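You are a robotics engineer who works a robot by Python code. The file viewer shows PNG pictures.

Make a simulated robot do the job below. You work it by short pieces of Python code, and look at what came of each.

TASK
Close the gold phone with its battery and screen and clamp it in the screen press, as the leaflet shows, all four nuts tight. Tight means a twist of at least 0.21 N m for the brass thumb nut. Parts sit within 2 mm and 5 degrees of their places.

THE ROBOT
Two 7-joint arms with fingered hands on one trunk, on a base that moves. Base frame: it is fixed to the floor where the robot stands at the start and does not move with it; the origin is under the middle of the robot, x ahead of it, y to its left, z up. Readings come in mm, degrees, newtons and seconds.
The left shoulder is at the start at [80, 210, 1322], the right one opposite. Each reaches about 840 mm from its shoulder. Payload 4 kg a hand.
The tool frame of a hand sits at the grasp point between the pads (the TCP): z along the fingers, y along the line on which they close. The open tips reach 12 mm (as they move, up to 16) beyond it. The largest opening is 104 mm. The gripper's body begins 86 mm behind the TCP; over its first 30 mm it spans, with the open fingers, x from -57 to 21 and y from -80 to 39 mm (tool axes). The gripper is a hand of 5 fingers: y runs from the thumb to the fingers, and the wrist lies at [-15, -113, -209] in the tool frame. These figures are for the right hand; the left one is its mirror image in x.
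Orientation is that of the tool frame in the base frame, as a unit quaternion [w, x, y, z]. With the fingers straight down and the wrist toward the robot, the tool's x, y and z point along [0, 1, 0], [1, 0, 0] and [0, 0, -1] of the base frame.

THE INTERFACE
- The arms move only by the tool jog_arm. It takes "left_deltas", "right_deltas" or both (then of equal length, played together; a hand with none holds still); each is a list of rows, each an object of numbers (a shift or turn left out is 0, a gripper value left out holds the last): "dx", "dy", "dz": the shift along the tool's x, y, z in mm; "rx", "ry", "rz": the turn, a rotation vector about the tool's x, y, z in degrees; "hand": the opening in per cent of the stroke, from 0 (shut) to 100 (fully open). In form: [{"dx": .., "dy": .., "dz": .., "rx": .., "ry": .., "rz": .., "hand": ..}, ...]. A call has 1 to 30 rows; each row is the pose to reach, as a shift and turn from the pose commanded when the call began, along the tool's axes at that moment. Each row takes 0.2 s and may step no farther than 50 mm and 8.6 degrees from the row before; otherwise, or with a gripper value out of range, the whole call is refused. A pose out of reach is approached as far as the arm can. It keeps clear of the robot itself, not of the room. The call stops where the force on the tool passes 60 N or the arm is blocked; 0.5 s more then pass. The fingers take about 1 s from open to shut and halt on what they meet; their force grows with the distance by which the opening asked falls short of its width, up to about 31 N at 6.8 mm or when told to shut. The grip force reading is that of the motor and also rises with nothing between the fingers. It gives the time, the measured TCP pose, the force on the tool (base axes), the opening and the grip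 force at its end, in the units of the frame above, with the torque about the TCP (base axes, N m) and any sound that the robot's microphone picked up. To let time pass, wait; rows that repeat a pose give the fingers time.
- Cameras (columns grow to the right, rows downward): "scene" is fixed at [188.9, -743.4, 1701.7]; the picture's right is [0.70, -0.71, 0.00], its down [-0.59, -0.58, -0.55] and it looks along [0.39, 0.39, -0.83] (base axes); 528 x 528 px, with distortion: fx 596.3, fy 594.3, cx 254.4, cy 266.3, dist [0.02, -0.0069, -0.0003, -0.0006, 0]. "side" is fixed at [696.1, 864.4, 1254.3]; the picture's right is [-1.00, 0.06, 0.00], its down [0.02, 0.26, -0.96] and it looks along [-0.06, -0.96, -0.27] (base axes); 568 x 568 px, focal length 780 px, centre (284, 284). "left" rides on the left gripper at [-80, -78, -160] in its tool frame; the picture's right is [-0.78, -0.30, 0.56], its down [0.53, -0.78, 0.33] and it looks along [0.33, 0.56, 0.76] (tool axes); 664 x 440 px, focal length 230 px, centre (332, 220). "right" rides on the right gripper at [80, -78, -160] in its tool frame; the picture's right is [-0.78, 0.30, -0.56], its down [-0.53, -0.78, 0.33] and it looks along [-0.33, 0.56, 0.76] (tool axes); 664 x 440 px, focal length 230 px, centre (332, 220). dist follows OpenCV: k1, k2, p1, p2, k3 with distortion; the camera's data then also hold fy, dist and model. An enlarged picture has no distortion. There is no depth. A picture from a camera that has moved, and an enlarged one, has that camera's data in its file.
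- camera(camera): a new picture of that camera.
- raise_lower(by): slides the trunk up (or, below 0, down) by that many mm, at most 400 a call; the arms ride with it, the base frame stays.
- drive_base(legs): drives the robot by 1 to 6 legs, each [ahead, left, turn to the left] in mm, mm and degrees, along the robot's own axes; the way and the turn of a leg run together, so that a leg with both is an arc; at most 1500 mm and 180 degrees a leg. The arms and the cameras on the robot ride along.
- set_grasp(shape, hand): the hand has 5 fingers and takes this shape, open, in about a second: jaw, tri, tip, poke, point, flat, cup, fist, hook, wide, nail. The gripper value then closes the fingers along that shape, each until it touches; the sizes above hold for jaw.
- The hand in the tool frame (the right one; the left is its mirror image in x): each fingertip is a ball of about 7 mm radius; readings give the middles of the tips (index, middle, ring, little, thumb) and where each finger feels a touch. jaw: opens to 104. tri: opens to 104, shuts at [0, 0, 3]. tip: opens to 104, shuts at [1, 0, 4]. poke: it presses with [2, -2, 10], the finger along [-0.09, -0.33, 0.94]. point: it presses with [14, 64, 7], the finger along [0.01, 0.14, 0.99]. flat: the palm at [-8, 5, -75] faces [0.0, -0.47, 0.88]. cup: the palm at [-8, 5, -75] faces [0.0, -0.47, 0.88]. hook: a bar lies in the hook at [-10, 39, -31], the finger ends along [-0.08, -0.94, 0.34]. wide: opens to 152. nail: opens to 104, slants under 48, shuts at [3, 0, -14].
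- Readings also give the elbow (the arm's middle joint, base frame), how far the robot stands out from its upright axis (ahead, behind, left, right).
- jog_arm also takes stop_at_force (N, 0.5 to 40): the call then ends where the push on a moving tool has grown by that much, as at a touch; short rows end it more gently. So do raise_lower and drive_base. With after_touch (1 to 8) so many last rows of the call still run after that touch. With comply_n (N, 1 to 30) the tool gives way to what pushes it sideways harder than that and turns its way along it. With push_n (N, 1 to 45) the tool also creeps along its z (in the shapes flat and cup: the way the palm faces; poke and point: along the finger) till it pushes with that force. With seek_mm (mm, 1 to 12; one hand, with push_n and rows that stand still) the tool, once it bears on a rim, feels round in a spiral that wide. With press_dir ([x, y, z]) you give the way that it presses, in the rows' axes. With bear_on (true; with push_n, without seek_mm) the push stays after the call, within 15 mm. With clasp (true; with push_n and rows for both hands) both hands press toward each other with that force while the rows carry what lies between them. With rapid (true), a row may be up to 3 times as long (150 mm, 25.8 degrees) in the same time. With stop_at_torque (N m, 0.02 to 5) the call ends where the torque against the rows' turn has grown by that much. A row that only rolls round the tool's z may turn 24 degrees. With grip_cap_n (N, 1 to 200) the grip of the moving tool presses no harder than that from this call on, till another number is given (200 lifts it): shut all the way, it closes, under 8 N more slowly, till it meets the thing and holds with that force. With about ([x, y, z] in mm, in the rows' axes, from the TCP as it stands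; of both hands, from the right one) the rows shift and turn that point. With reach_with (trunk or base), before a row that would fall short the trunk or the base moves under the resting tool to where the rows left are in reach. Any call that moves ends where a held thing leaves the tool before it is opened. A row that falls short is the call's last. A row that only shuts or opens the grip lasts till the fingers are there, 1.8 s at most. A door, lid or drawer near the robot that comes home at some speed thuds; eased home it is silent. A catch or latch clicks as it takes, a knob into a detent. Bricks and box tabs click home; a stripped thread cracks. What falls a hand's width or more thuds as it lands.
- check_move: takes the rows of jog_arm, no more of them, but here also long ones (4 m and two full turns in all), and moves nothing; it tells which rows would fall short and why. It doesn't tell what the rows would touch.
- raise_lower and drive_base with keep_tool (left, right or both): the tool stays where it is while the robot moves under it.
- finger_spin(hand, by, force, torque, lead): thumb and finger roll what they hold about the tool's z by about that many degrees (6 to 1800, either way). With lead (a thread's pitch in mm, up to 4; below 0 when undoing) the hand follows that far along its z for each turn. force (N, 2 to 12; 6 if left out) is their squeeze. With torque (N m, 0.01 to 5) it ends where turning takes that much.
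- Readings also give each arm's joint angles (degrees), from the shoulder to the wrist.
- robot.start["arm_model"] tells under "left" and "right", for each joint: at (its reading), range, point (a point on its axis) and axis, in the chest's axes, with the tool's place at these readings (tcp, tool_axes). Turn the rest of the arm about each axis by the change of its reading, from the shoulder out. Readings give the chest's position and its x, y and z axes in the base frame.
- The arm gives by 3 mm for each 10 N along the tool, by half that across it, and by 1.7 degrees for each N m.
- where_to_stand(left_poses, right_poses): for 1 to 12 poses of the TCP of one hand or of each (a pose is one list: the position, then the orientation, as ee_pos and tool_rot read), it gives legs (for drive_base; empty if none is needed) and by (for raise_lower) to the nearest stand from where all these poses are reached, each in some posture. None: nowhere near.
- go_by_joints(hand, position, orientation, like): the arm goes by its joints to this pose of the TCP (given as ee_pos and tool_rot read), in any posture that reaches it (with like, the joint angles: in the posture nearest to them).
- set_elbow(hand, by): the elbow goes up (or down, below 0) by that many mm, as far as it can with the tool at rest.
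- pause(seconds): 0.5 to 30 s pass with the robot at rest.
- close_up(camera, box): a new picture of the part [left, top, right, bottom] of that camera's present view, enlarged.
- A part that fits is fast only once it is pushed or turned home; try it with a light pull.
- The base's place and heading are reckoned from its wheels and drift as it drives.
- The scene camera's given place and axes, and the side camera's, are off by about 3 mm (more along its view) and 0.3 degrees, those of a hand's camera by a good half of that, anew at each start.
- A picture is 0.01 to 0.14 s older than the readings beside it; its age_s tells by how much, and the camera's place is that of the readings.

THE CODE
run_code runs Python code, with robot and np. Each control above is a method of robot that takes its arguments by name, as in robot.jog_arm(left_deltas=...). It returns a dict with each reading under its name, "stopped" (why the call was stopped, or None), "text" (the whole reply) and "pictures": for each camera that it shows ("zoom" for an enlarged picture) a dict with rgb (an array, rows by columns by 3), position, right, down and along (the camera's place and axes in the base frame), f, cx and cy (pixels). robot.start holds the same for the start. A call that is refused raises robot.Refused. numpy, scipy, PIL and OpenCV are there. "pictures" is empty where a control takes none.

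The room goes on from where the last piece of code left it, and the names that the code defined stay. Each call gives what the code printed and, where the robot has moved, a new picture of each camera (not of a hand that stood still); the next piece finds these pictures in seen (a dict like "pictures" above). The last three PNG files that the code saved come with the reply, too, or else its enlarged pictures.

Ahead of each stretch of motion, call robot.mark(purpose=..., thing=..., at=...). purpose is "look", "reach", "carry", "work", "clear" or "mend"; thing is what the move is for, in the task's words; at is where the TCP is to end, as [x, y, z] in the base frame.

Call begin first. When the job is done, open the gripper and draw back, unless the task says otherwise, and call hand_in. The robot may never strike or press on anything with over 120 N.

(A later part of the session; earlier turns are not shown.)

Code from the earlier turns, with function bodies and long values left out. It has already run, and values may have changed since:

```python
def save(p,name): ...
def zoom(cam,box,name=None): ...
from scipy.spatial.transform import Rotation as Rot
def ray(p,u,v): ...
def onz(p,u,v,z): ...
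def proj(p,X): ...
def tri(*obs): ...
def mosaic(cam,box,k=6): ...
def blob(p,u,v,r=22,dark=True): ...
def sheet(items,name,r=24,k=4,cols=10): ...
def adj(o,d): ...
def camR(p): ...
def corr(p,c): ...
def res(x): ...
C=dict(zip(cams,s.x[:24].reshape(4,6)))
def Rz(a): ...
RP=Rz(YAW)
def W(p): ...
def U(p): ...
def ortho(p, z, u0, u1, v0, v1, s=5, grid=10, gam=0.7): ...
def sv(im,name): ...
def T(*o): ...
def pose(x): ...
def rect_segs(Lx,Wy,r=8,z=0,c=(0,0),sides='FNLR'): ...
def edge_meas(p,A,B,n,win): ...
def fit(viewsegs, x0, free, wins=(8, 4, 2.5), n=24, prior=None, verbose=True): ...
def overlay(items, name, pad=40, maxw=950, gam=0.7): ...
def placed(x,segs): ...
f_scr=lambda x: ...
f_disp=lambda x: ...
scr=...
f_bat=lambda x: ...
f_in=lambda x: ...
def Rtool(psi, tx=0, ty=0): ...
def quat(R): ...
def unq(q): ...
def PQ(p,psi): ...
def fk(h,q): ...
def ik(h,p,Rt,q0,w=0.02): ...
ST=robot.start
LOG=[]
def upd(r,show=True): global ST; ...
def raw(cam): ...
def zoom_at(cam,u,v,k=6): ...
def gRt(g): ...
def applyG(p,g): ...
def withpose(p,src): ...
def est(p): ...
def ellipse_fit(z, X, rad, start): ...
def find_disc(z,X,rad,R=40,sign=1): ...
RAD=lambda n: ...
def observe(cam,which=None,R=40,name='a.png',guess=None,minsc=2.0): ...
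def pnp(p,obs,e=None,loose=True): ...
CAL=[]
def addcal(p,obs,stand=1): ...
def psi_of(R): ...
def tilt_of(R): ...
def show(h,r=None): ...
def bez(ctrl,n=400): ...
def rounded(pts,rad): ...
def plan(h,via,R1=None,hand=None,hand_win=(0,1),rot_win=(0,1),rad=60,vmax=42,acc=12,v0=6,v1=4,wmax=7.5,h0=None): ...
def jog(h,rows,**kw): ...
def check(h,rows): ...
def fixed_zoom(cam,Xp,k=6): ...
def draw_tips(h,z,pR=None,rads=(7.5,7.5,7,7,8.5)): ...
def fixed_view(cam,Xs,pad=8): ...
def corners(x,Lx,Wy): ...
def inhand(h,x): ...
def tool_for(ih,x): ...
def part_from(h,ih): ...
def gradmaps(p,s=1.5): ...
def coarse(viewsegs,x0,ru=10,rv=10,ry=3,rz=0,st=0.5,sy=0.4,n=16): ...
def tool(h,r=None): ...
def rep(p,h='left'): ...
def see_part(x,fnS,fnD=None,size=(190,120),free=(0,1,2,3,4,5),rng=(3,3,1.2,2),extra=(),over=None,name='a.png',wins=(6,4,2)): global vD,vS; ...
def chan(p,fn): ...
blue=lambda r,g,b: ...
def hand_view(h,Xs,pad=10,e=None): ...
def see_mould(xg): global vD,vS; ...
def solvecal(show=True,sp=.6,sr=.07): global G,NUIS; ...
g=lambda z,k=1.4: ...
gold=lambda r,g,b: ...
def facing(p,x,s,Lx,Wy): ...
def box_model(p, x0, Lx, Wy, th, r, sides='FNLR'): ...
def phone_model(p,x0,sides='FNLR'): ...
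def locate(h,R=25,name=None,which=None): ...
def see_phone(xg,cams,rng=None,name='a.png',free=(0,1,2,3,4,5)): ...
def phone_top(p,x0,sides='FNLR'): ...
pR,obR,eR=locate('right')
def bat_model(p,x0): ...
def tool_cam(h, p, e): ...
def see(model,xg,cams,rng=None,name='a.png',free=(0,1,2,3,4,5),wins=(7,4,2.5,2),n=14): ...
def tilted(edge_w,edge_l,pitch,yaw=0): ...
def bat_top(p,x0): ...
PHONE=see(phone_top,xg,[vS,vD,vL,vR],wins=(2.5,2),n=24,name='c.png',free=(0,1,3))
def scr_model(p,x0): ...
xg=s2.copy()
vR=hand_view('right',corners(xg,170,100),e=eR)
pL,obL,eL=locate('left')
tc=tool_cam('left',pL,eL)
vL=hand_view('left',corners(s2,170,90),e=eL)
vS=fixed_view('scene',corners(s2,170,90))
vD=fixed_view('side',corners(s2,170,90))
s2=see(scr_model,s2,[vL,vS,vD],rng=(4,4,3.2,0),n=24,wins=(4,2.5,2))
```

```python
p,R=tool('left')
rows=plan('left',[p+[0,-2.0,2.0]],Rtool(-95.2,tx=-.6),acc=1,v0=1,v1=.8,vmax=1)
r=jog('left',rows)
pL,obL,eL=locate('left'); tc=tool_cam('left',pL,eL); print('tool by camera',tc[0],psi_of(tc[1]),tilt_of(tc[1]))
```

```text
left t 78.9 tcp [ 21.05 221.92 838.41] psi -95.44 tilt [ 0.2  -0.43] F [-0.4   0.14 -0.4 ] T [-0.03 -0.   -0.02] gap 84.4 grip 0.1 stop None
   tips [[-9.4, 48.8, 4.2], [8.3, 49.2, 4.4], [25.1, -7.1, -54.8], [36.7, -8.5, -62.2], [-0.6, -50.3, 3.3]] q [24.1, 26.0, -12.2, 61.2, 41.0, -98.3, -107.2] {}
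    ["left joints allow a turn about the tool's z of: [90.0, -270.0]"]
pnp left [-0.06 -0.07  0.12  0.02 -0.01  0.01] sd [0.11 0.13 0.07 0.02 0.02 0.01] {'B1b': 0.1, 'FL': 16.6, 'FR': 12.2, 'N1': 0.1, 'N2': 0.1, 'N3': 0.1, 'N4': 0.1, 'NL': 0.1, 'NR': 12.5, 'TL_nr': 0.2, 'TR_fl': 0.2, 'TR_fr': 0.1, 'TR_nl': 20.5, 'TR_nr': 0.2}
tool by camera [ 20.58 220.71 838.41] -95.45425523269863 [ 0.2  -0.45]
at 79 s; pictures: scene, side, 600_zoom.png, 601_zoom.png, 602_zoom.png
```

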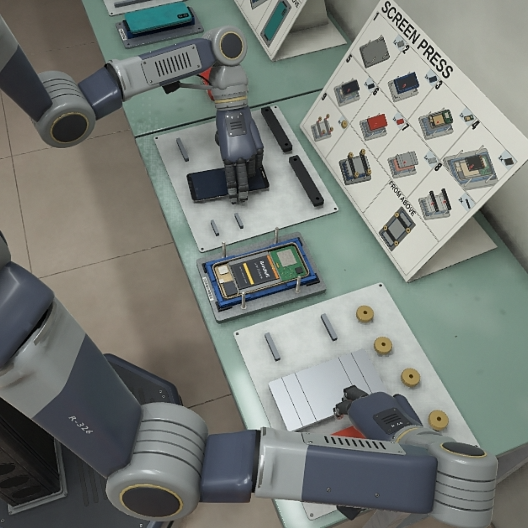

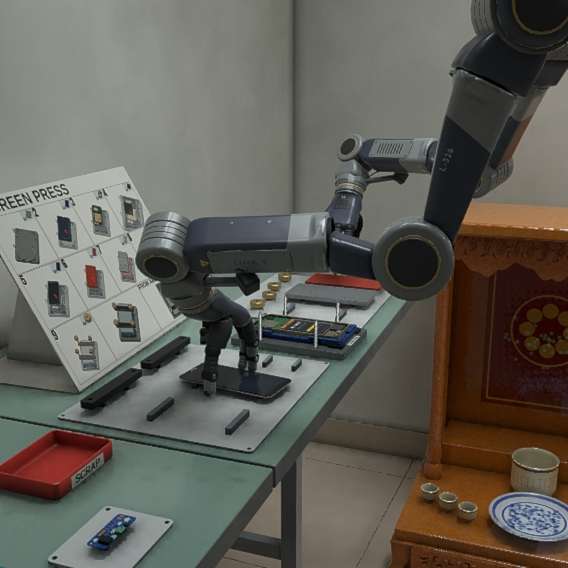

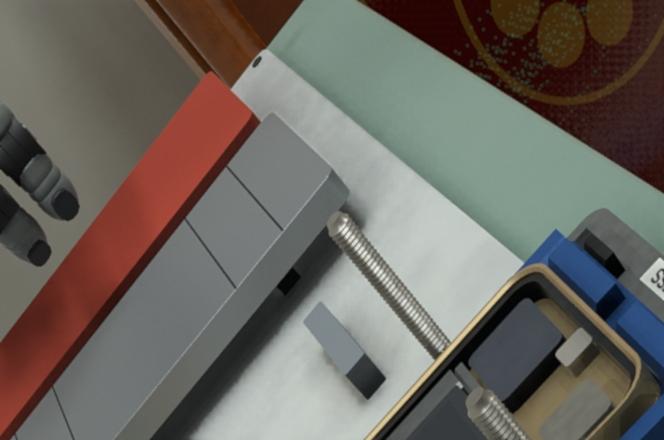

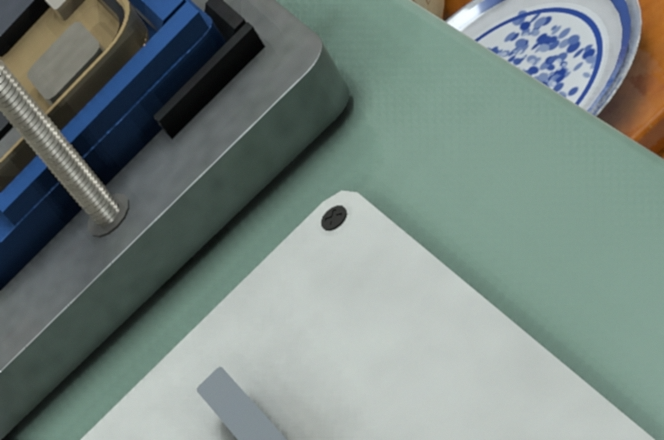

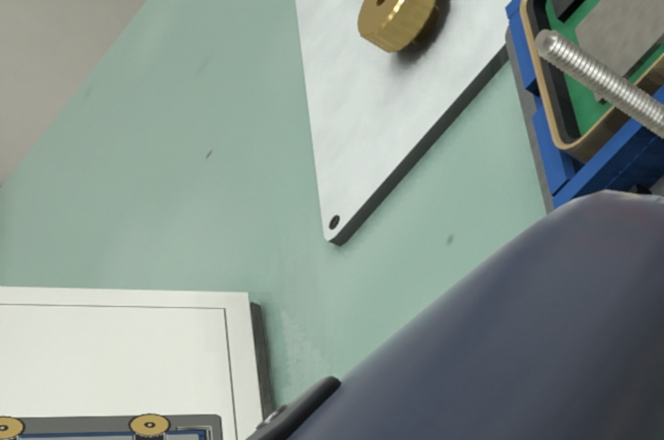

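```python
p,R=tool('left')
rows=plan('left',[p+[0,-0.5,-1.0]],None,acc=1,v0=.5,v1=.5,vmax=.5)
r=jog('left',rows)
pL,obL,eL=locate('left',R=12); tc=tool_cam('left',pL,eL); print('tool by camera',tc[0],psi_of(tc[1]),tilt_of(tc[1]))
sv(draw_tips('left',fixed_zoom('side',tc[0]),tc,rads=(7,7,7,7,8)),'b.png')
```

```text
left t 79.6 tcp [ 19.79 220.85 837.51] psi -95.44 tilt [ 0.08 -0.45] F [0.27 0.36 0.7 ] T [-0.04  0.03 -0.01] gap 84.4 grip 0.1 stop None
   tips [[-9.4, 48.8, 4.2], [8.3, 49.2, 4.4], [25.1, -7.1, -54.8], [36.7, -8.5, -62.2], [-0.6, -50.3, 3.3]] q [24.0, 25.9, -12.2, 61.1, 41.0, -98.1, -107.2] {}
    ["left joints allow a turn about the tool's z of: [90.0, -270.0]"]
pnp left [ 1.1  -0.25 -0.63  0.09 -0.08  0.04] sd [0.11 0.13 0.08 0.02 0.02 0.01] {'B1b': 0.0, 'FL': 16.4, 'FR': 11.0, 'N1': 0.1, 'N2': 0.1, 'N3': 0.1, 'N4': 0.1, 'NL': 0.1, 'NR': 12.1, 'TL_nr': 0.4, 'TR_fl': 0.2, 'TR_fr': 0.1, 'TR_nl': 13.5, 'TR_nr': 0.2}
tool by camera [ 18.18 220.09 837.67] -95.49884917538515 [ 0.12 -0.56]
at 80 s; pictures: scene, side, b.png
```

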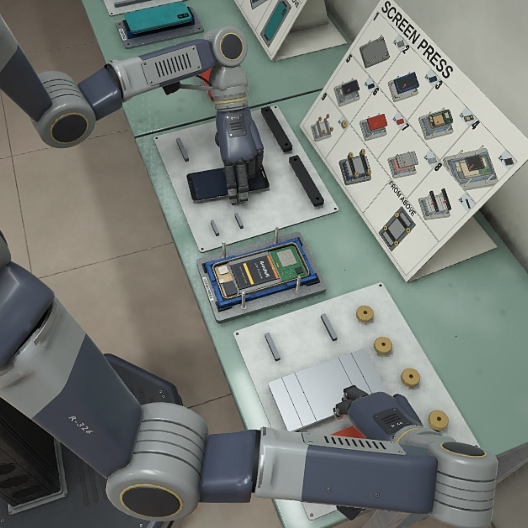

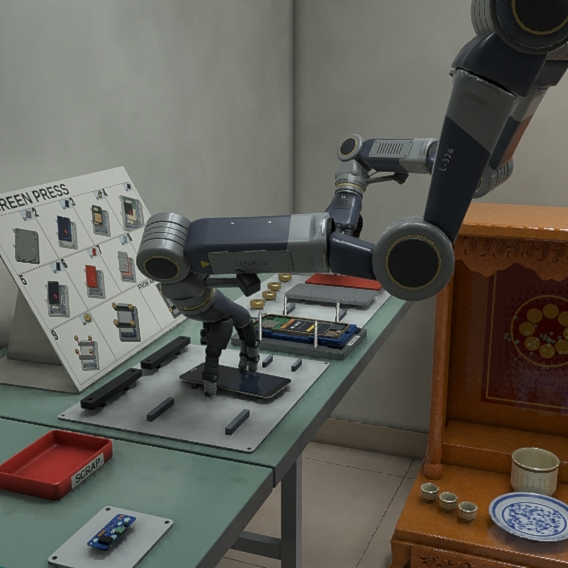

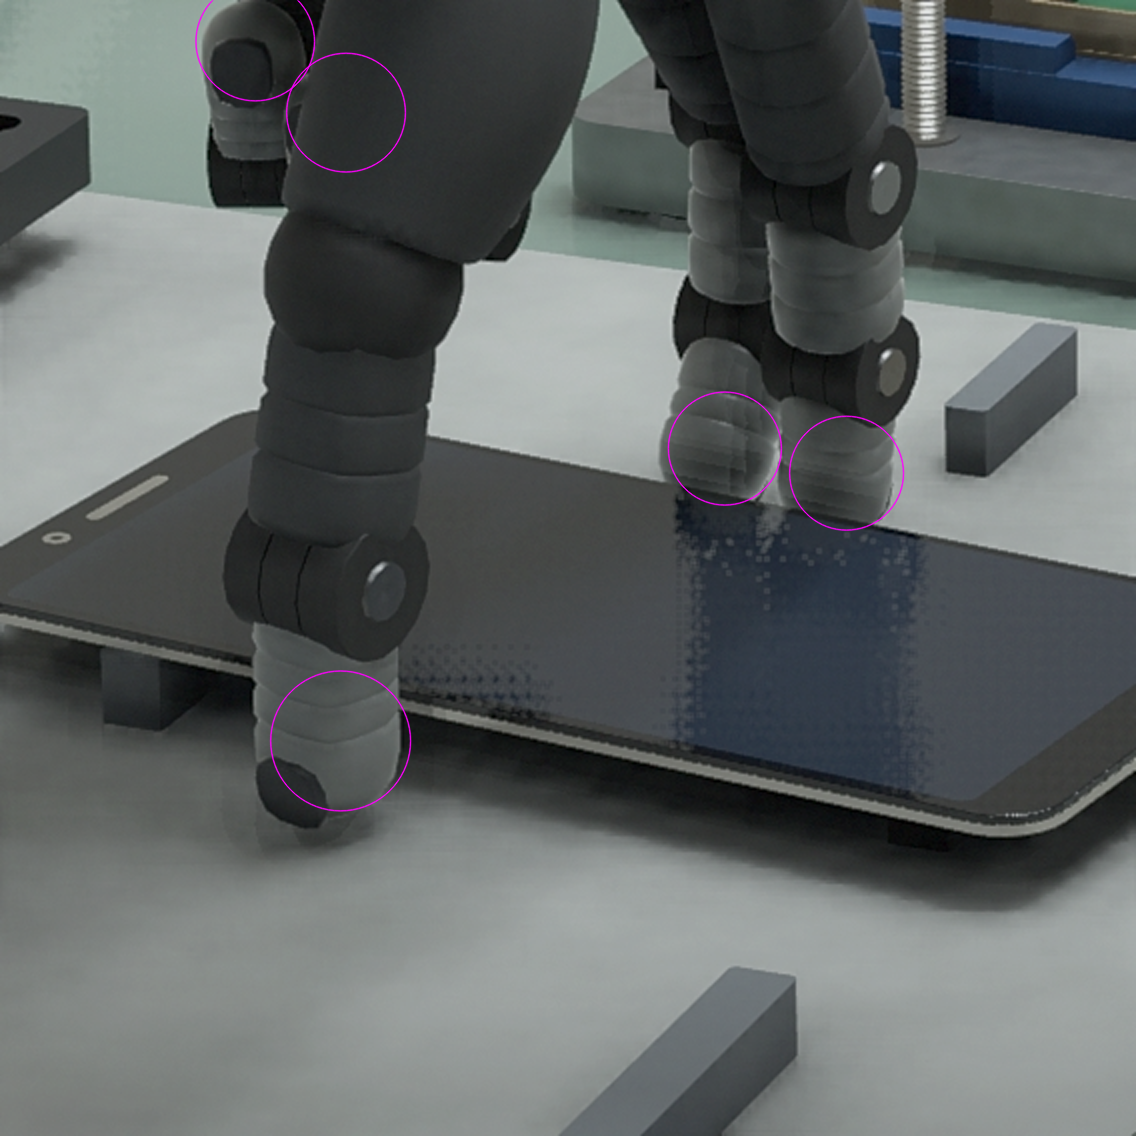

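```python
def mount(r,p,h):
    R=unq(r[h+'_tool_rot']); return R.T@(np.array(p['position'])-np.array(r[h+'_ee_pos'])),R.T@camR(p)
for h in('left','right'):
    m0=mount(robot.start,robot.start['pictures'][h],h); m1=mount(ST,raw(h),h)
    print(h,m0[0],m1[0],np.degrees(Rot.from_matrix(m0[1].T@m1[1]).as_rotvec()))
# match the stored camera poses with logged readings
MS_={'left':[],'right':[]}
for q,X,y_,st in CAL:
    h=q['cam']; best=min([robot.start]+LOG,key=lambda l:np.linalg.norm(mount(l,q,h)[0]-mount(robot.start,robot.start['pictures'][h],h)[0]))
    m=mount(best,q,h); MS_[h].append(m); print(h,m[0],Rot.from_matrix(m[1]).as_rotvec(degrees=True))
```

```text
left [ -79.75  -77.65 -159.61] [ -78.06  -77.06 -159.17] [-0.12  0.01  0.02]
right [  81.5   -78.65 -160.48] [  81.66  -76.7  -161.32] [-0.04 -0.08 -0.1 ]
left [ -79.75  -77.65 -159.61] [ -38.57  -38.63 -143.65]
right [  81.5   -78.65 -160.48] [-38.7   38.59 143.64]
left [ -78.59  -76.84 -159.95] [ -38.62  -38.45 -143.6 ]
right [  80.98  -77.88 -160.41] [-38.73  38.62 143.55]
left [ -78.63  -79.29 -160.56] [ -38.47  -38.55 -143.44]
left [ -79.22  -78.26 -160.94] [ -38.55  -38.51 -143.61]
right [  80.45  -78.61 -161.14] [-38.67  38.48 143.49]
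left [ -78.68  -76.49 -157.9 ] [ -38.65  -38.4  -143.63]
right [  81.44  -76.84 -160.07] [-38.67  38.44 143.7 ]
right [  80.56  -77.19 -158.91] [-38.55  38.37 143.57]
left [ -78.45  -77.57 -159.69] [ -38.63  -38.59 -143.61]
right [  81.69  -77.37 -161.23] [-38.64  38.47 143.58]
left [ -78.46  -77.14 -160.7 ] [ -38.56  -38.55 -143.53]
at 80 s; pictures: none, as the robot has not moved
```

```python
MOUNT={h:(np.mean([m[0] for m in MS_[h]],0),Rot.from_matrix([m[1] for m in MS_[h]]).mean().as_matrix()) for h in MS_}
def tool_cam(h,p,e):
    c=C[h]; Rc=Rot.from_rotvec(np.radians(c[3:])).as_matrix(); Rn=camR(e)@Rc.T; pn=np.array(e['position'])-Rn@c[:3]
    Rt=Rn@MOUNT[h][1].T; return U(pn-Rt@MOUNT[h][0]),RP.T@Rt
tc=tool_cam('left',pL,eL); print('tool by camera',tc[0],psi_of(tc[1]),tilt_of(tc[1]))
r=jog('left',[{'hand':0},{'hand':0},{'hand':0},{'hand':0},{'hand':0}],grip_cap_n=5)
pL,obL,eL=locate('left',R=12); tc=tool_cam('left',pL,eL); print('tool by camera',tc[0],psi_of(tc[1]),tilt_of(tc[1]))
vL=hand_view('left',corners(s2,170,90),e=eL); vS=fixed_view('scene',corners(s2,170,90)); vD=fixed_view('side',corners(s2,170,90))
s3=see(scr_model,s2,[vL,vS,vD],rng=(2,2,1.2,2),n=24,wins=(6,4,2.5,2))
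```

```text
tool by camera [ 19.01 219.69 836.87] -95.39077440135931 [ 0.11 -0.53]
left t 81.5 tcp [ 19.88 220.89 837.41] psi -95.44 tilt [ 0.08 -0.45] F [0.05 0.36 0.  ] T [0.03 0.   0.  ] gap 66.2 grip 5.2 stop None
   tips [[-8.6, 39.9, 3.9], [8.7, 40.8, 4.7], [24.9, -7.0, -62.5], [36.3, -7.6, -68.3], [-0.2, -41.3, 2.9]] q [24.0, 25.9, -12.2, 61.1, 41.0, -98.1, -107.2] {'left_touch': [[-9.1, 35.1, 4.4], [8.5, 35.7, 4.3], None, None, [-0.2, -36.1, 2.8]]}
    ["left joints allow a turn about the tool's z of: [90.0, -270.0]"]
pnp left [ 1.1  -0.31 -0.58  0.09 -0.08  0.03] sd [0.11 0.13 0.08 0.02 0.02 0.01] {'B1b': 0.0, 'FL': 16.6, 'FR': 11.9, 'N1': 0.0, 'N2': 0.1, 'N3': 0.1, 'N4': 0.1, 'NL': 0.1, 'NR': 12.2, 'TL_nr': 0.4, 'TR_fl': 0.2, 'TR_fr': 0.1, 'TR_nl': 13.5, 'TR_nr': 0.1}
tool by camera [ 19.04 219.74 836.75] -95.38686727931135 [ 0.11 -0.53]
   [(2, 0.3, 0.3), (16, 0.4, 0.4), (20, -0.2, 0.2), 0, (24, -0.1, 0.1), (18, 0.2, 0.3), (20, -0.2, 0.2), (24, -0.4, 0.4), (16, -0.5, 0.5), (21, 0.1, 0.1), (24, 0.1, 0.1), (15, -0.2, 0.2), (21, 0.4, 0.4), (24, 0.2, 0.2), (23, 0.3, 0.3), (21, 0.1, 0.1), (24, -0.2, 0.2), (18, -0.1, 0.3), (1, -0.0, 0.0)]
[ 10.74 221.21 834.54  -5.3    0.05   0.03] [ 10.75 221.06 834.6   -4.9   -0.09   0.01]
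at 82 s; pictures: scene, left, side, a.png
```

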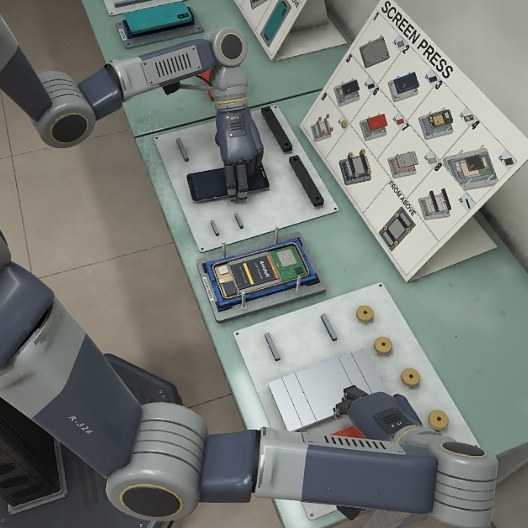

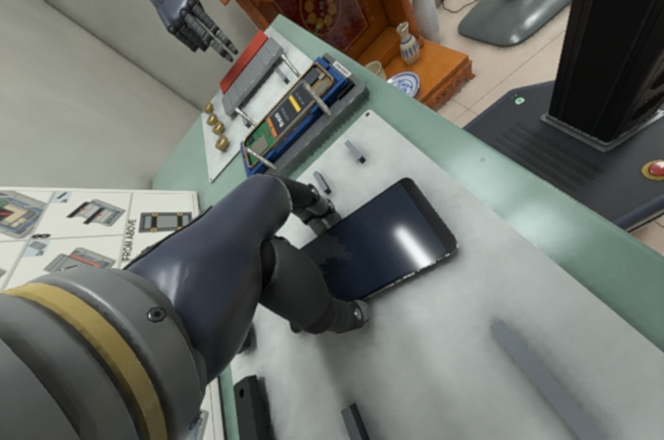

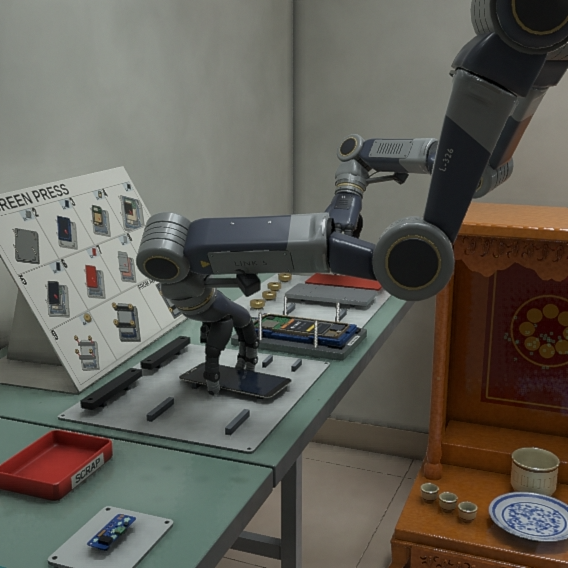

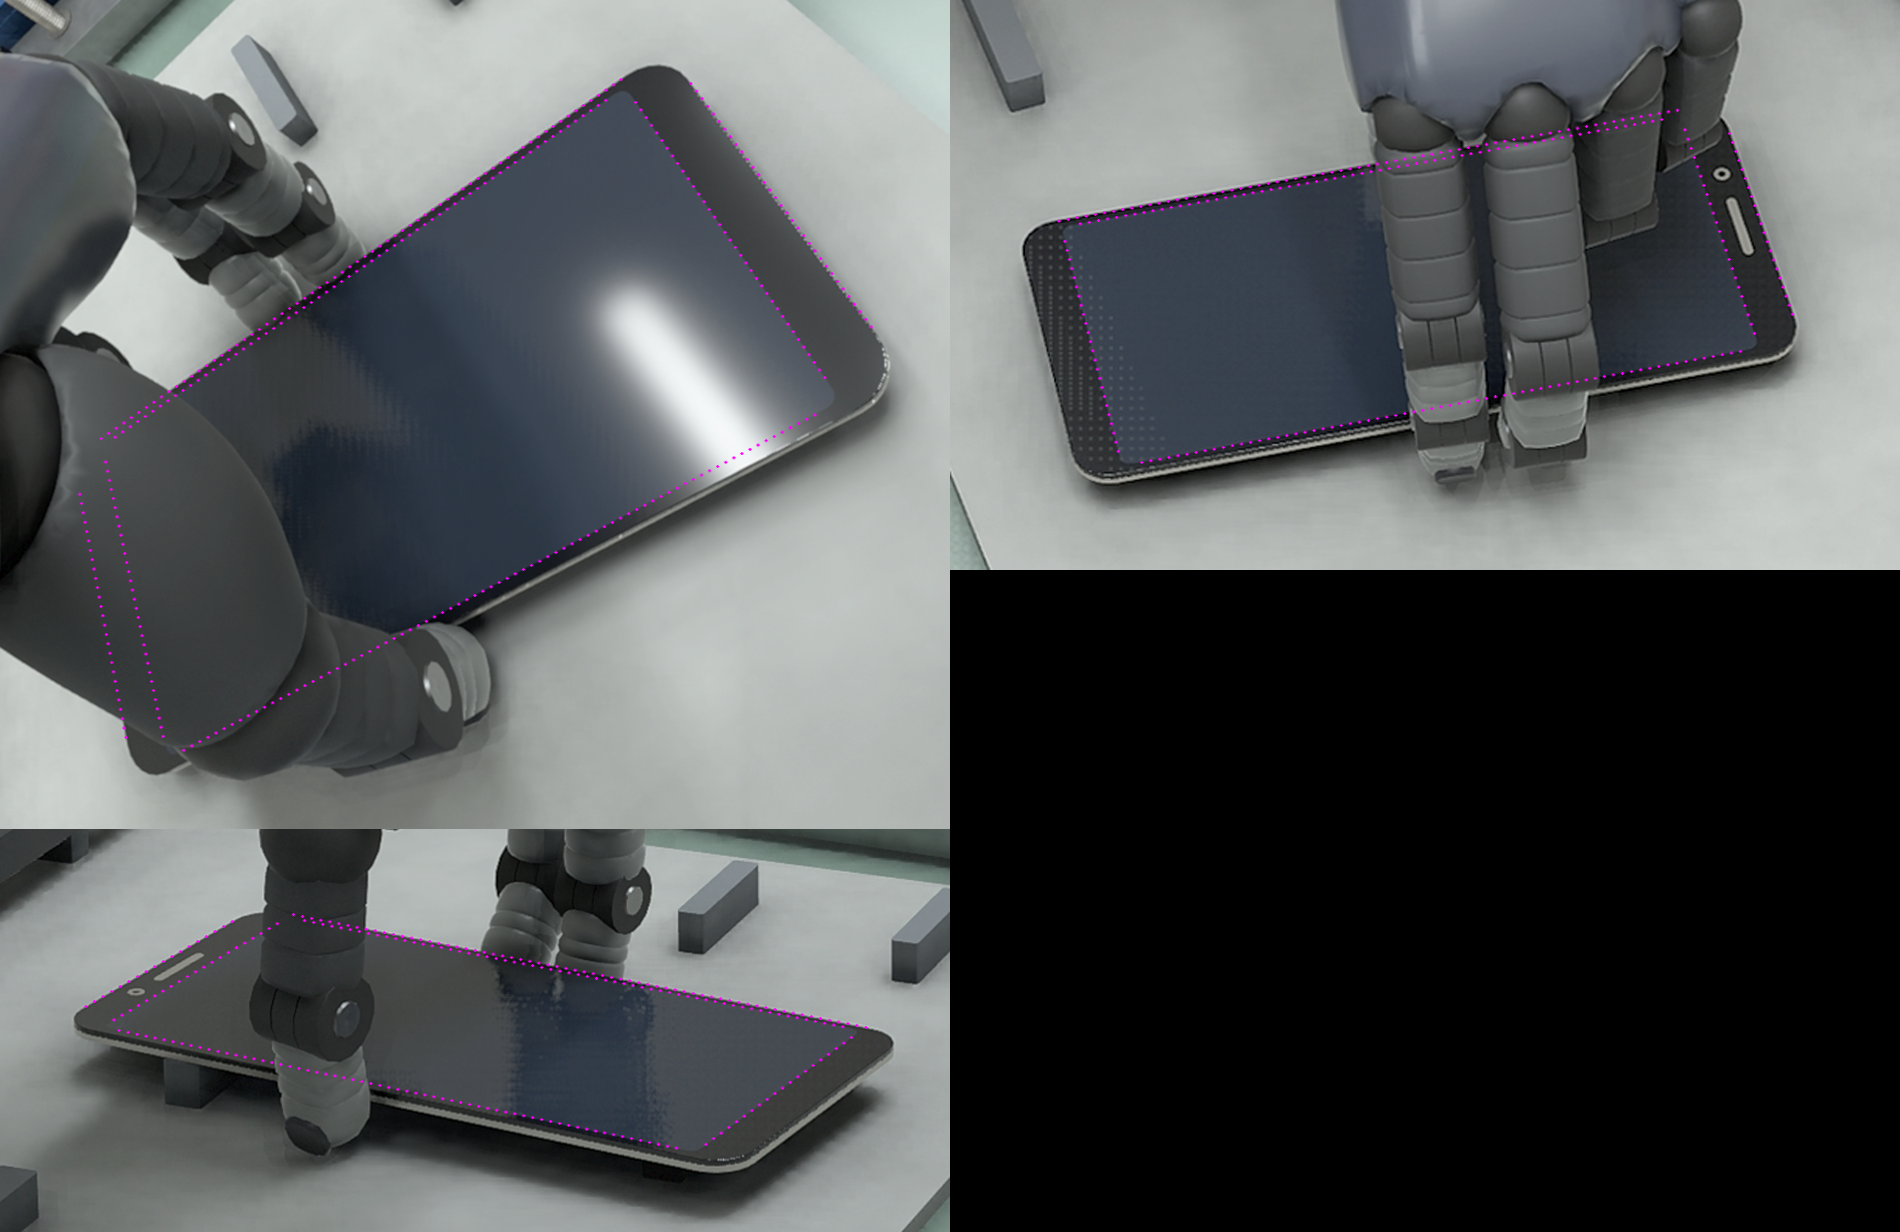

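```python
def inhand_cam(tc,x):
    Ro,t=pose(x); Rr=tc[1].T@Ro; return tc[1].T@(t-tc[0]),Rr
def ihs(ih): return np.r_[ih[0],Rot.from_matrix(Rtool(-90)@ih[1]).as_euler('ZXY',degrees=True)]
print(ihs(inhand_cam(tc,s3)))
ihL=inhand('left',s3); p,R=tool('left')
robot.mark(purpose='carry',thing='screen',at=rep([8,-1,860]))
rows=plan('left',[p+[0,0,12]],None,acc=1,v0=1,v1=2,vmax=4)
r=jog('left',rows)
xg=np.r_[part_from('left',ihL),scr[6:]]
pL,obL,eL=locate('left',R=15); tc=tool_cam('left',pL,eL)
vL=hand_view('left',corners(xg,170,90),e=eL); vS=fixed_view('scene',corners(xg,170,90)); vD=fixed_view('side',corners(xg,170,90))
s3=see(scr_model,xg,[vL,vS,vD],rng=(1.5,1.5,.8,2),n=24,wins=(9,6,4,2.5,2)); print(ihs(inhand_cam(tc,s3)))
```

```text
[-8.38 -0.55  2.12  0.48  0.43  0.16]
left t 82.9 tcp [ 21.3  219.81 848.71] psi -95.33 tilt [ 0.08 -0.45] F [ 0.36 -0.27 -0.5 ] T [-0.03  0.02  0.  ] gap 66.5 grip 4.8 stop None
   tips [[-8.6, 39.9, 3.9], [8.0, 40.0, 4.6], [24.5, -4.1, -64.5], [37.1, -5.9, -68.8], [-0.2, -41.3, 2.9]] q [24.1, 25.9, -12.1, 63.3, 41.2, -99.9, -105.8] {'left_touch': [[-8.8, 36.3, 4.3], [7.7, 35.4, 3.8], None, None, [-0.1, -36.4, 2.7]]}
    ["left joints allow a turn about the tool's z of: [90.0, -280.0]"]
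pnp left [ 0.31 -0.31  0.29 -0.   -0.02 -0.05] sd [0.1  0.12 0.07 0.02 0.02 0.01] {'B1b': 0.1, 'FL': 0.3, 'FR': 0.2, 'N1': 0.2, 'N2': 0.1, 'N3': 0.0, 'N4': 0.1, 'NL': 0.4, 'NR': 0.4, 'TL_nr': 0.2, 'TR_fl': 0.1, 'TR_fr': 0.0, 'TR_nl': 1.1, 'TR_nr': 0.2}
   [(4, 0.2, 0.5), (24, 1.3, 1.3), (20, -0.1, 0.1), (1, 0.5, 0.5), (8, 0.1, 0.1), (15, 0.4, 0.4), (20, -0.1, 0.1), (24, -0.2, 0.2), (18, -0.6, 0.6), (22, 0.3, 0.3), (20, -0.1, 0.2), (15, -0.2, 0.2), (20, 0.6, 0.6), (24, 0.1, 0.1), (22, 0.1, 0.2), (21, 0.0, 0.1), (24, -0.2, 0.2), (15, -0.0, 0.2), (7, -0.2, 0.2)]
[ 12.18 219.96 845.9   -4.79  -0.09   0.01] [ 10.61 220.97 845.91  -5.02  -0.01  -2.52]
[-8.5  -0.55  2.6   0.34  0.5  -2.37]
at 83 s; pictures: scene, left, side, a.png
```

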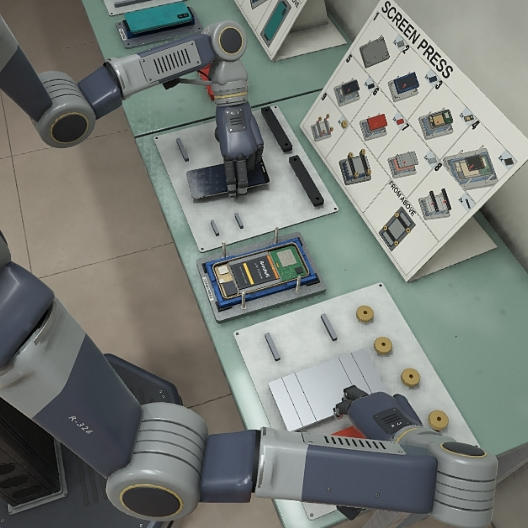

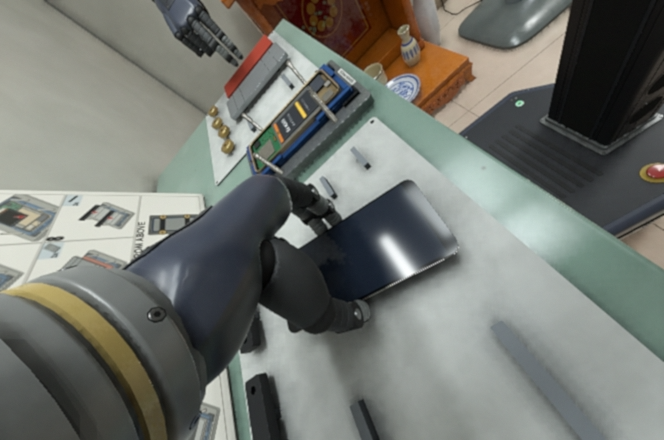

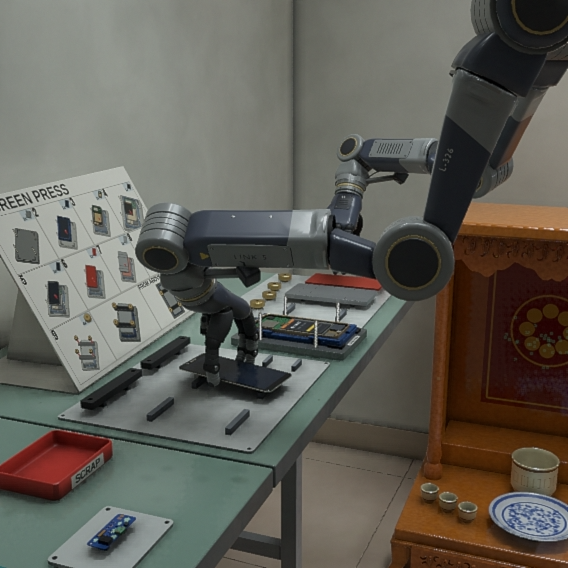

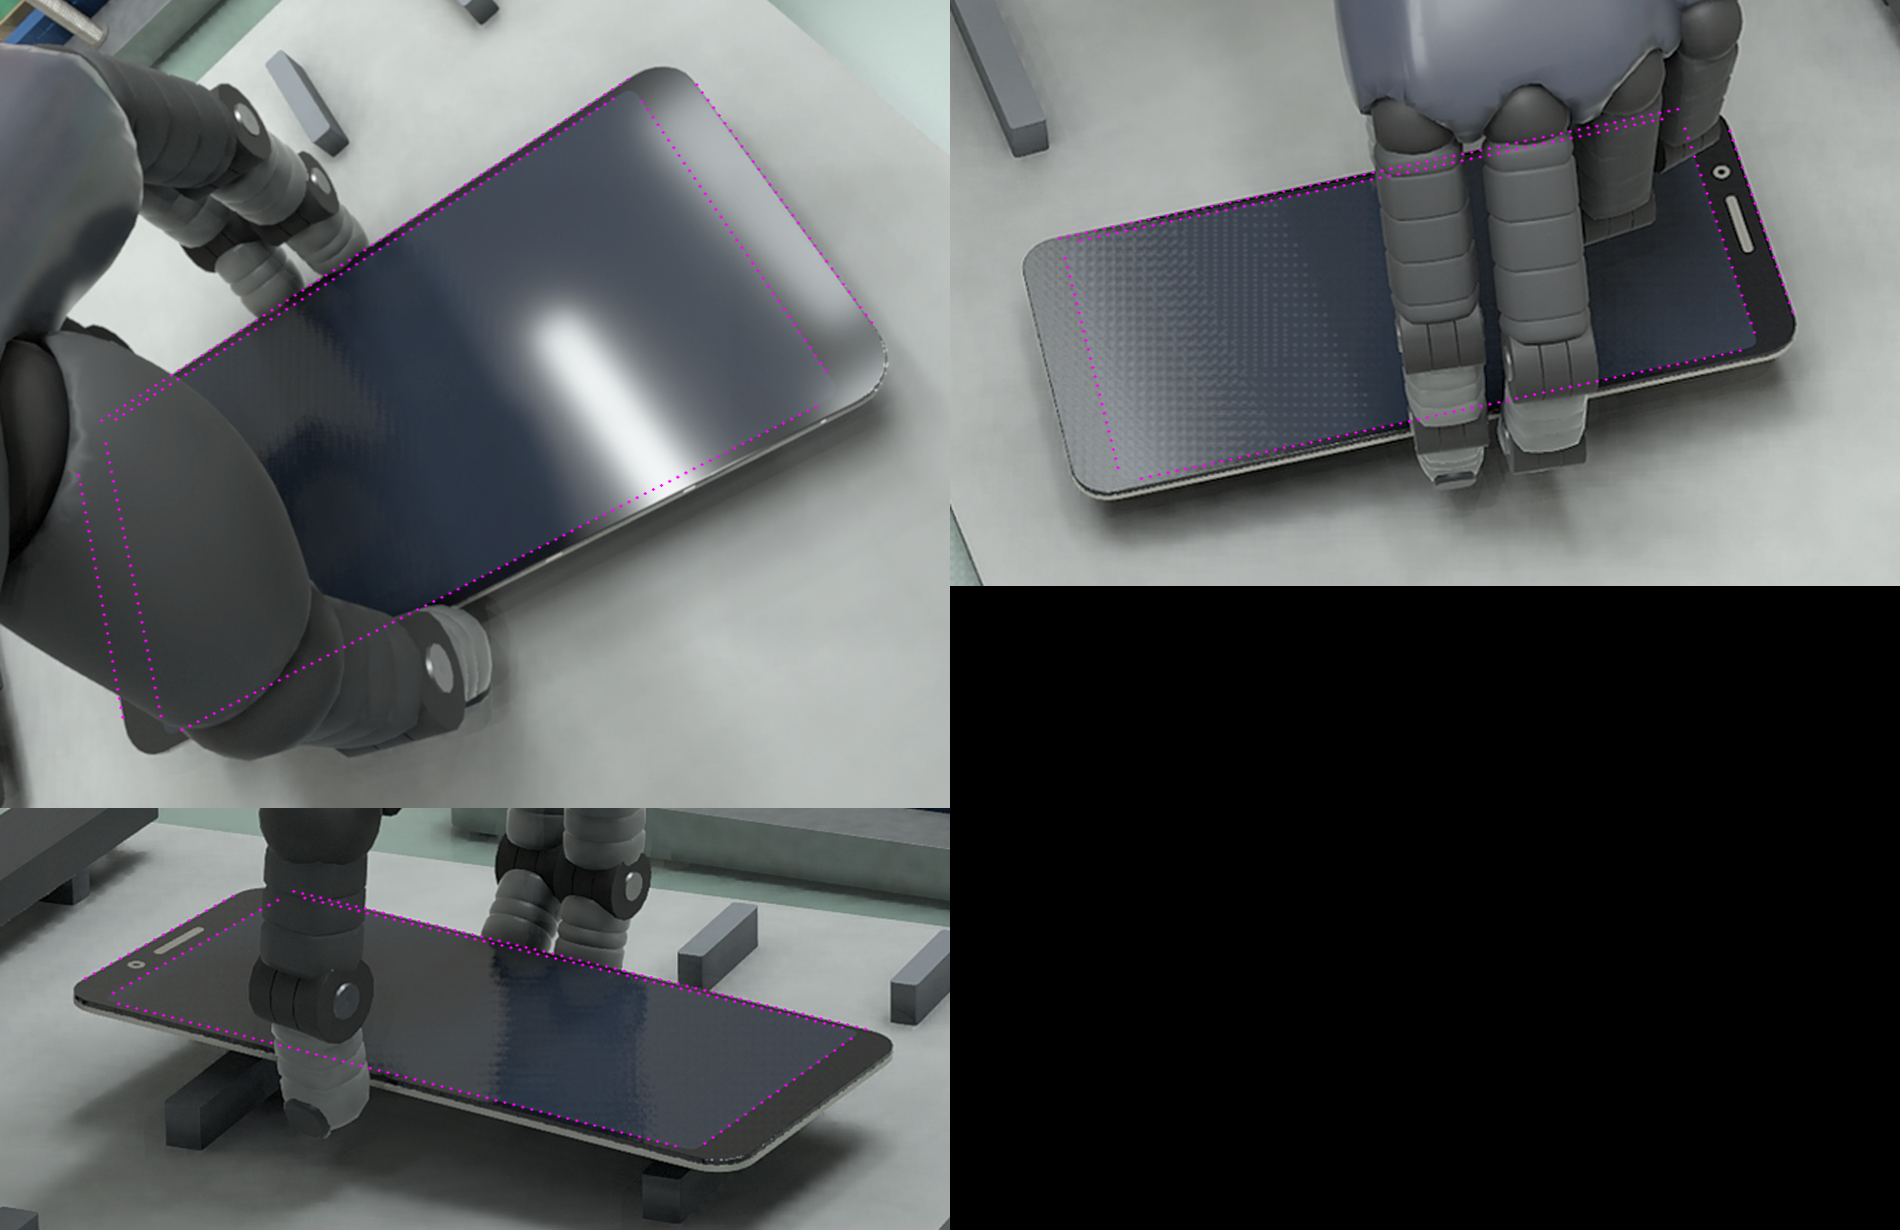

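```python
r=upd(robot.pause(seconds=1.0)); show('left')
pL,obL,eL=locate('left',R=15); tc=tool_cam('left',pL,eL)
vL=hand_view('left',corners(xg,170,90),e=eL); vS=fixed_view('scene',corners(xg,170,90)); vD=fixed_view('side',corners(xg,170,90))
s3=see(scr_model,s3,[vL,vS,vD],n=24,wins=(9,6,4,2.5,2)); print(ihs(inhand_cam(tc,s3)))
```

```text
left t 83.9 tcp [ 21.3  219.81 848.71] psi -95.44 tilt [ 0.08 -0.45] F [ 1.21  0.04 -1.6 ] T [ 0.05  0.01 -0.02] gap 66.5 grip 5.5 stop None
   tips [[-8.6, 39.9, 3.9], [8.0, 40.0, 4.6], [24.5, -4.1, -64.5], [37.1, -5.9, -68.8], [-0.2, -41.3, 2.9]] q [24.1, 25.9, -12.1, 63.3, 41.2, -99.9, -105.9] {'left_touch': [[-9.2, 35.2, 3.6], [7.9, 35.7, 3.7], None, None, [-0.4, -35.9, 3.0]]}
pnp left [ 0.26 -0.32  0.22  0.   -0.02 -0.05] sd [0.12 0.13 0.08 0.02 0.02 0.02] {'B1b': 0.1, 'FL': 0.2, 'FR': 0.2, 'N1': 0.3, 'N2': 0.0, 'N3': 0.0, 'N4': 0.1, 'NL': 17.4, 'NR': 0.4, 'TL_nr': 0.3, 'TR_fl': 0.1, 'TR_fr': 0.1, 'TR_nl': 1.1, 'TR_nr': 0.2}
   [(4, -0.1, 0.3), (24, 1.5, 1.5), (20, -0.1, 0.1), 0, (8, 0.3, 0.3), (15, 0.3, 0.3), (20, -0.1, 0.1), (24, -0.2, 0.2), (18, -0.6, 0.6), (22, 0.3, 0.3), (22, -0.1, 0.2), (15, -0.3, 0.3), (20, 0.7, 0.7), (24, 0.1, 0.1), (20, 0.2, 0.2), (21, 0.1, 0.1), (24, -0.2, 0.2), (20, 0.0, 0.3), (6, -0.0, 0.2)]
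[ 10.61 220.97 845.91  -5.02  -0.01  -2.52] [ 10.66 220.94 845.94  -5.05   0.01  -2.54]
[-8.52 -0.52  2.67  0.34  0.53 -2.37]
at 84 s; pictures: scene, side, a.png
```

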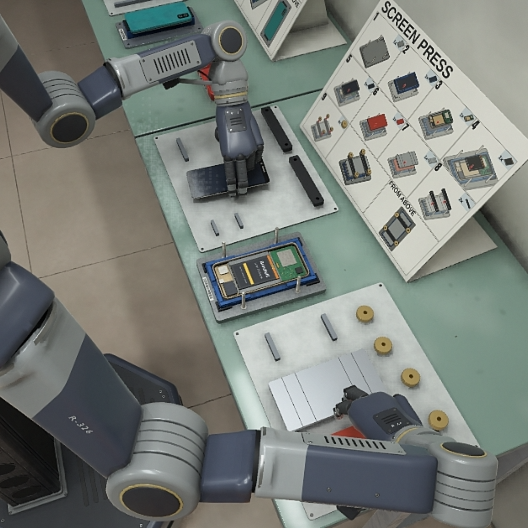

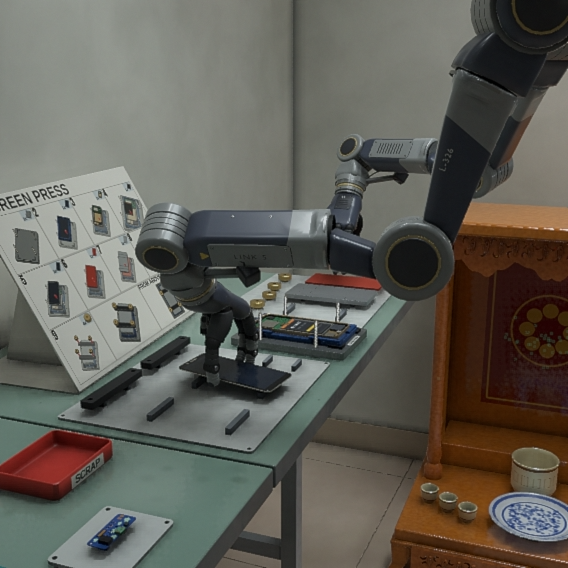

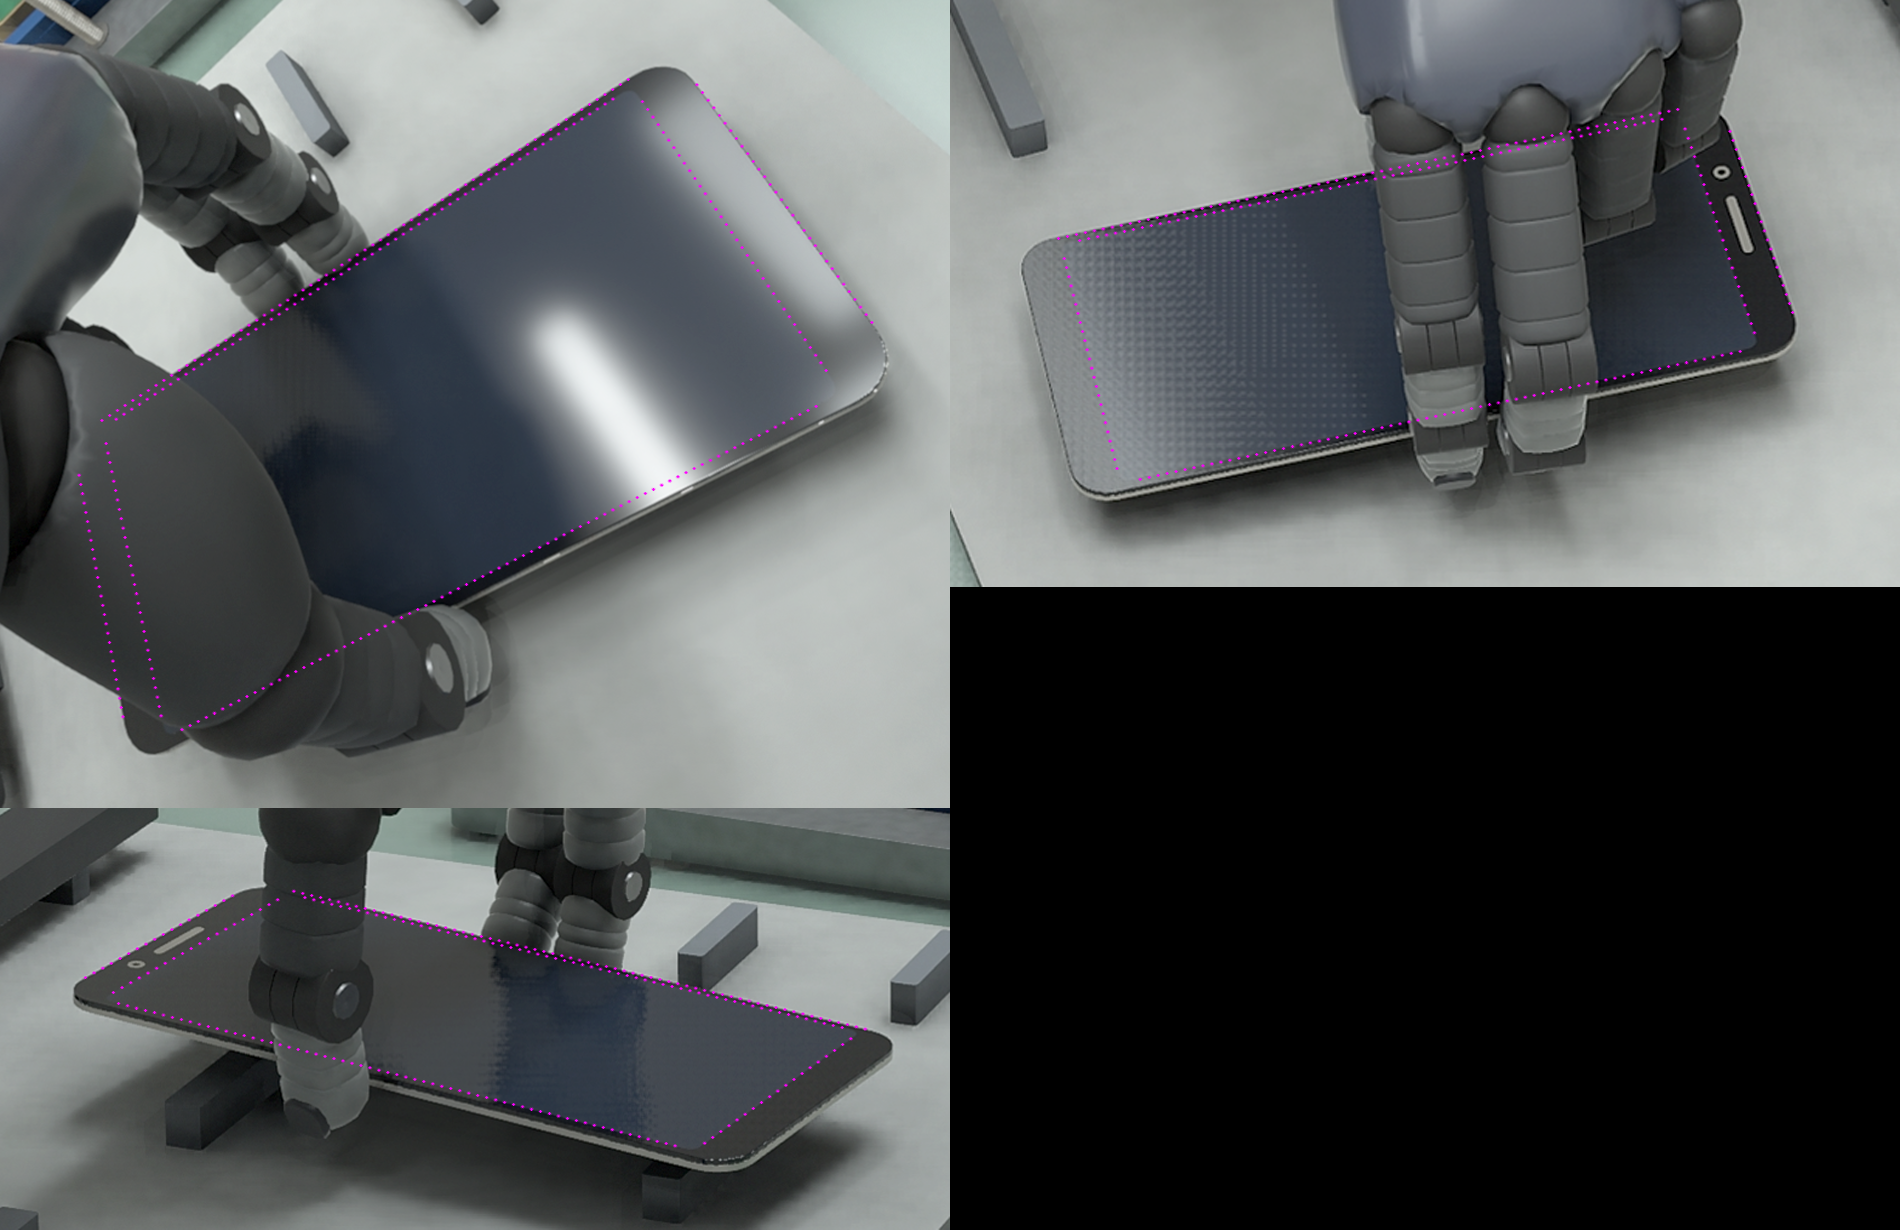

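```python
EDGE_S=np.array([-75.05,0,-2.5])
ihL=inhand('left',s3)
xs=tilted([PHONE[0]-74.9,PHONE[1],847.3+9],EDGE_S,-6.3,yaw=PHONE[3])
pt,Rt=tool_for(ihL,xs); p,R=tool('left'); print(pt)
rows=plan('left',[[p[0],p[1],925],[pt[0],pt[1],925],pt],Rt,rad=[55,35],acc=2.5,v0=1.5,v1=1.5,vmax=26,rot_win=(.15,.8))
r=jog('left',rows)
xg=np.r_[part_from('left',ihL),scr[6:]]
pL,obL,eL=locate('left',R=20); tc=tool_cam('left',pL,eL)
vL=hand_view('left',corners(xg,170,90),e=eL); vS=fixed_view('scene',corners(xg,170,90)); vD=fixed_view('side',corners(xg,170,90)); vR=hand_view('right',corners(xg,170,90),e=eR)
Rg,tg=tc[1]@inhand_cam.__globals__['ihL'][1],None
s4=see(scr_model,xg,[vL,vS,vD,vR],rng=(2,2,.8,2),n=24,wins=(7,4,2.5,2)); print(ihs(inhand_cam(tc,s4)))
R,t=pose(s4); print('low edge',t+R@EDGE_S,'far',t+R@[75,0,-2.5])
```

```text
[ 10.16  -1.11 870.48]
left t 88.5 tcp [  8.75  -1.   872.11] psi -90.74 tilt [ 3.57 -0.72] F [ 0.27 -0.09 -0.5 ] T [0.   0.01 0.  ] gap 66.1 grip 5.1 stop None
   tips [[-8.6, 39.9, 3.9], [8.0, 40.0, 4.6], [24.5, -4.1, -64.5], [37.1, -5.9, -68.8], [-0.2, -41.3, 2.9]] q [-1.8, 19.9, -18.9, 76.1, 41.0, -79.3, -73.3] {'left_touch': [[-8.7, 34.5, 3.9], [7.7, 34.7, 2.8], None, None, [-0.1, -36.9, 2.2]]}
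    ["left joints allow a turn about the tool's z of: [130.0, -230.0]"]
pnp left [ 0.57 -1.2   0.01 -0.01  0.04 -0.  ] sd [0.1  0.1  0.06 0.02 0.02 0.02] {'FL': 0.4, 'N3': 17.3, 'N4': 0.2, 'NL': 0.2, 'TL_nr': 0.2, 'TR_fr': 0.1, 'TR_nl': 0.5, 'TR_nr': 0.2}
   [(5, -0.5, 0.5), (1, -1.5, 1.5), (6, -0.1, 0.5), 0, (11, 1.4, 1.4), 0, (4, 0.2, 0.5), (20, 0.4, 0.5), (9, 0.1, 0.7), (21, 0.2, 0.6), (24, -0.2, 0.3), (6, 0.7, 0.7), (13, 0.2, 0.6), (24, -0.6, 0.6), (8, -0.0, 0.4), (24, 0.5, 0.5), (8, 0.8, 1.1), (4, 0.0, 0.1), (11, 0.5, 0.6), (24, 0.2, 0.2), (13, 0.3, 0.4), (5, 0.1, 0.7), (24, 0.1, 0.1), (3, -0.8, 0.8), (11, -0.8, 0.8), (9, -0.2, 0.7)]
[ -1.77  -0.77 868.7   -0.29  -0.25  -5.99] [ -0.47  -3.7  870.68   0.09   0.33  -6.69]
[-8.74  1.99  0.19  0.73  1.03 -3.08]
low edge [-74.72  -3.8  859.46] far [ 74.31  -3.57 876.93]
at 89 s; pictures: scene, left, side, a.png
```

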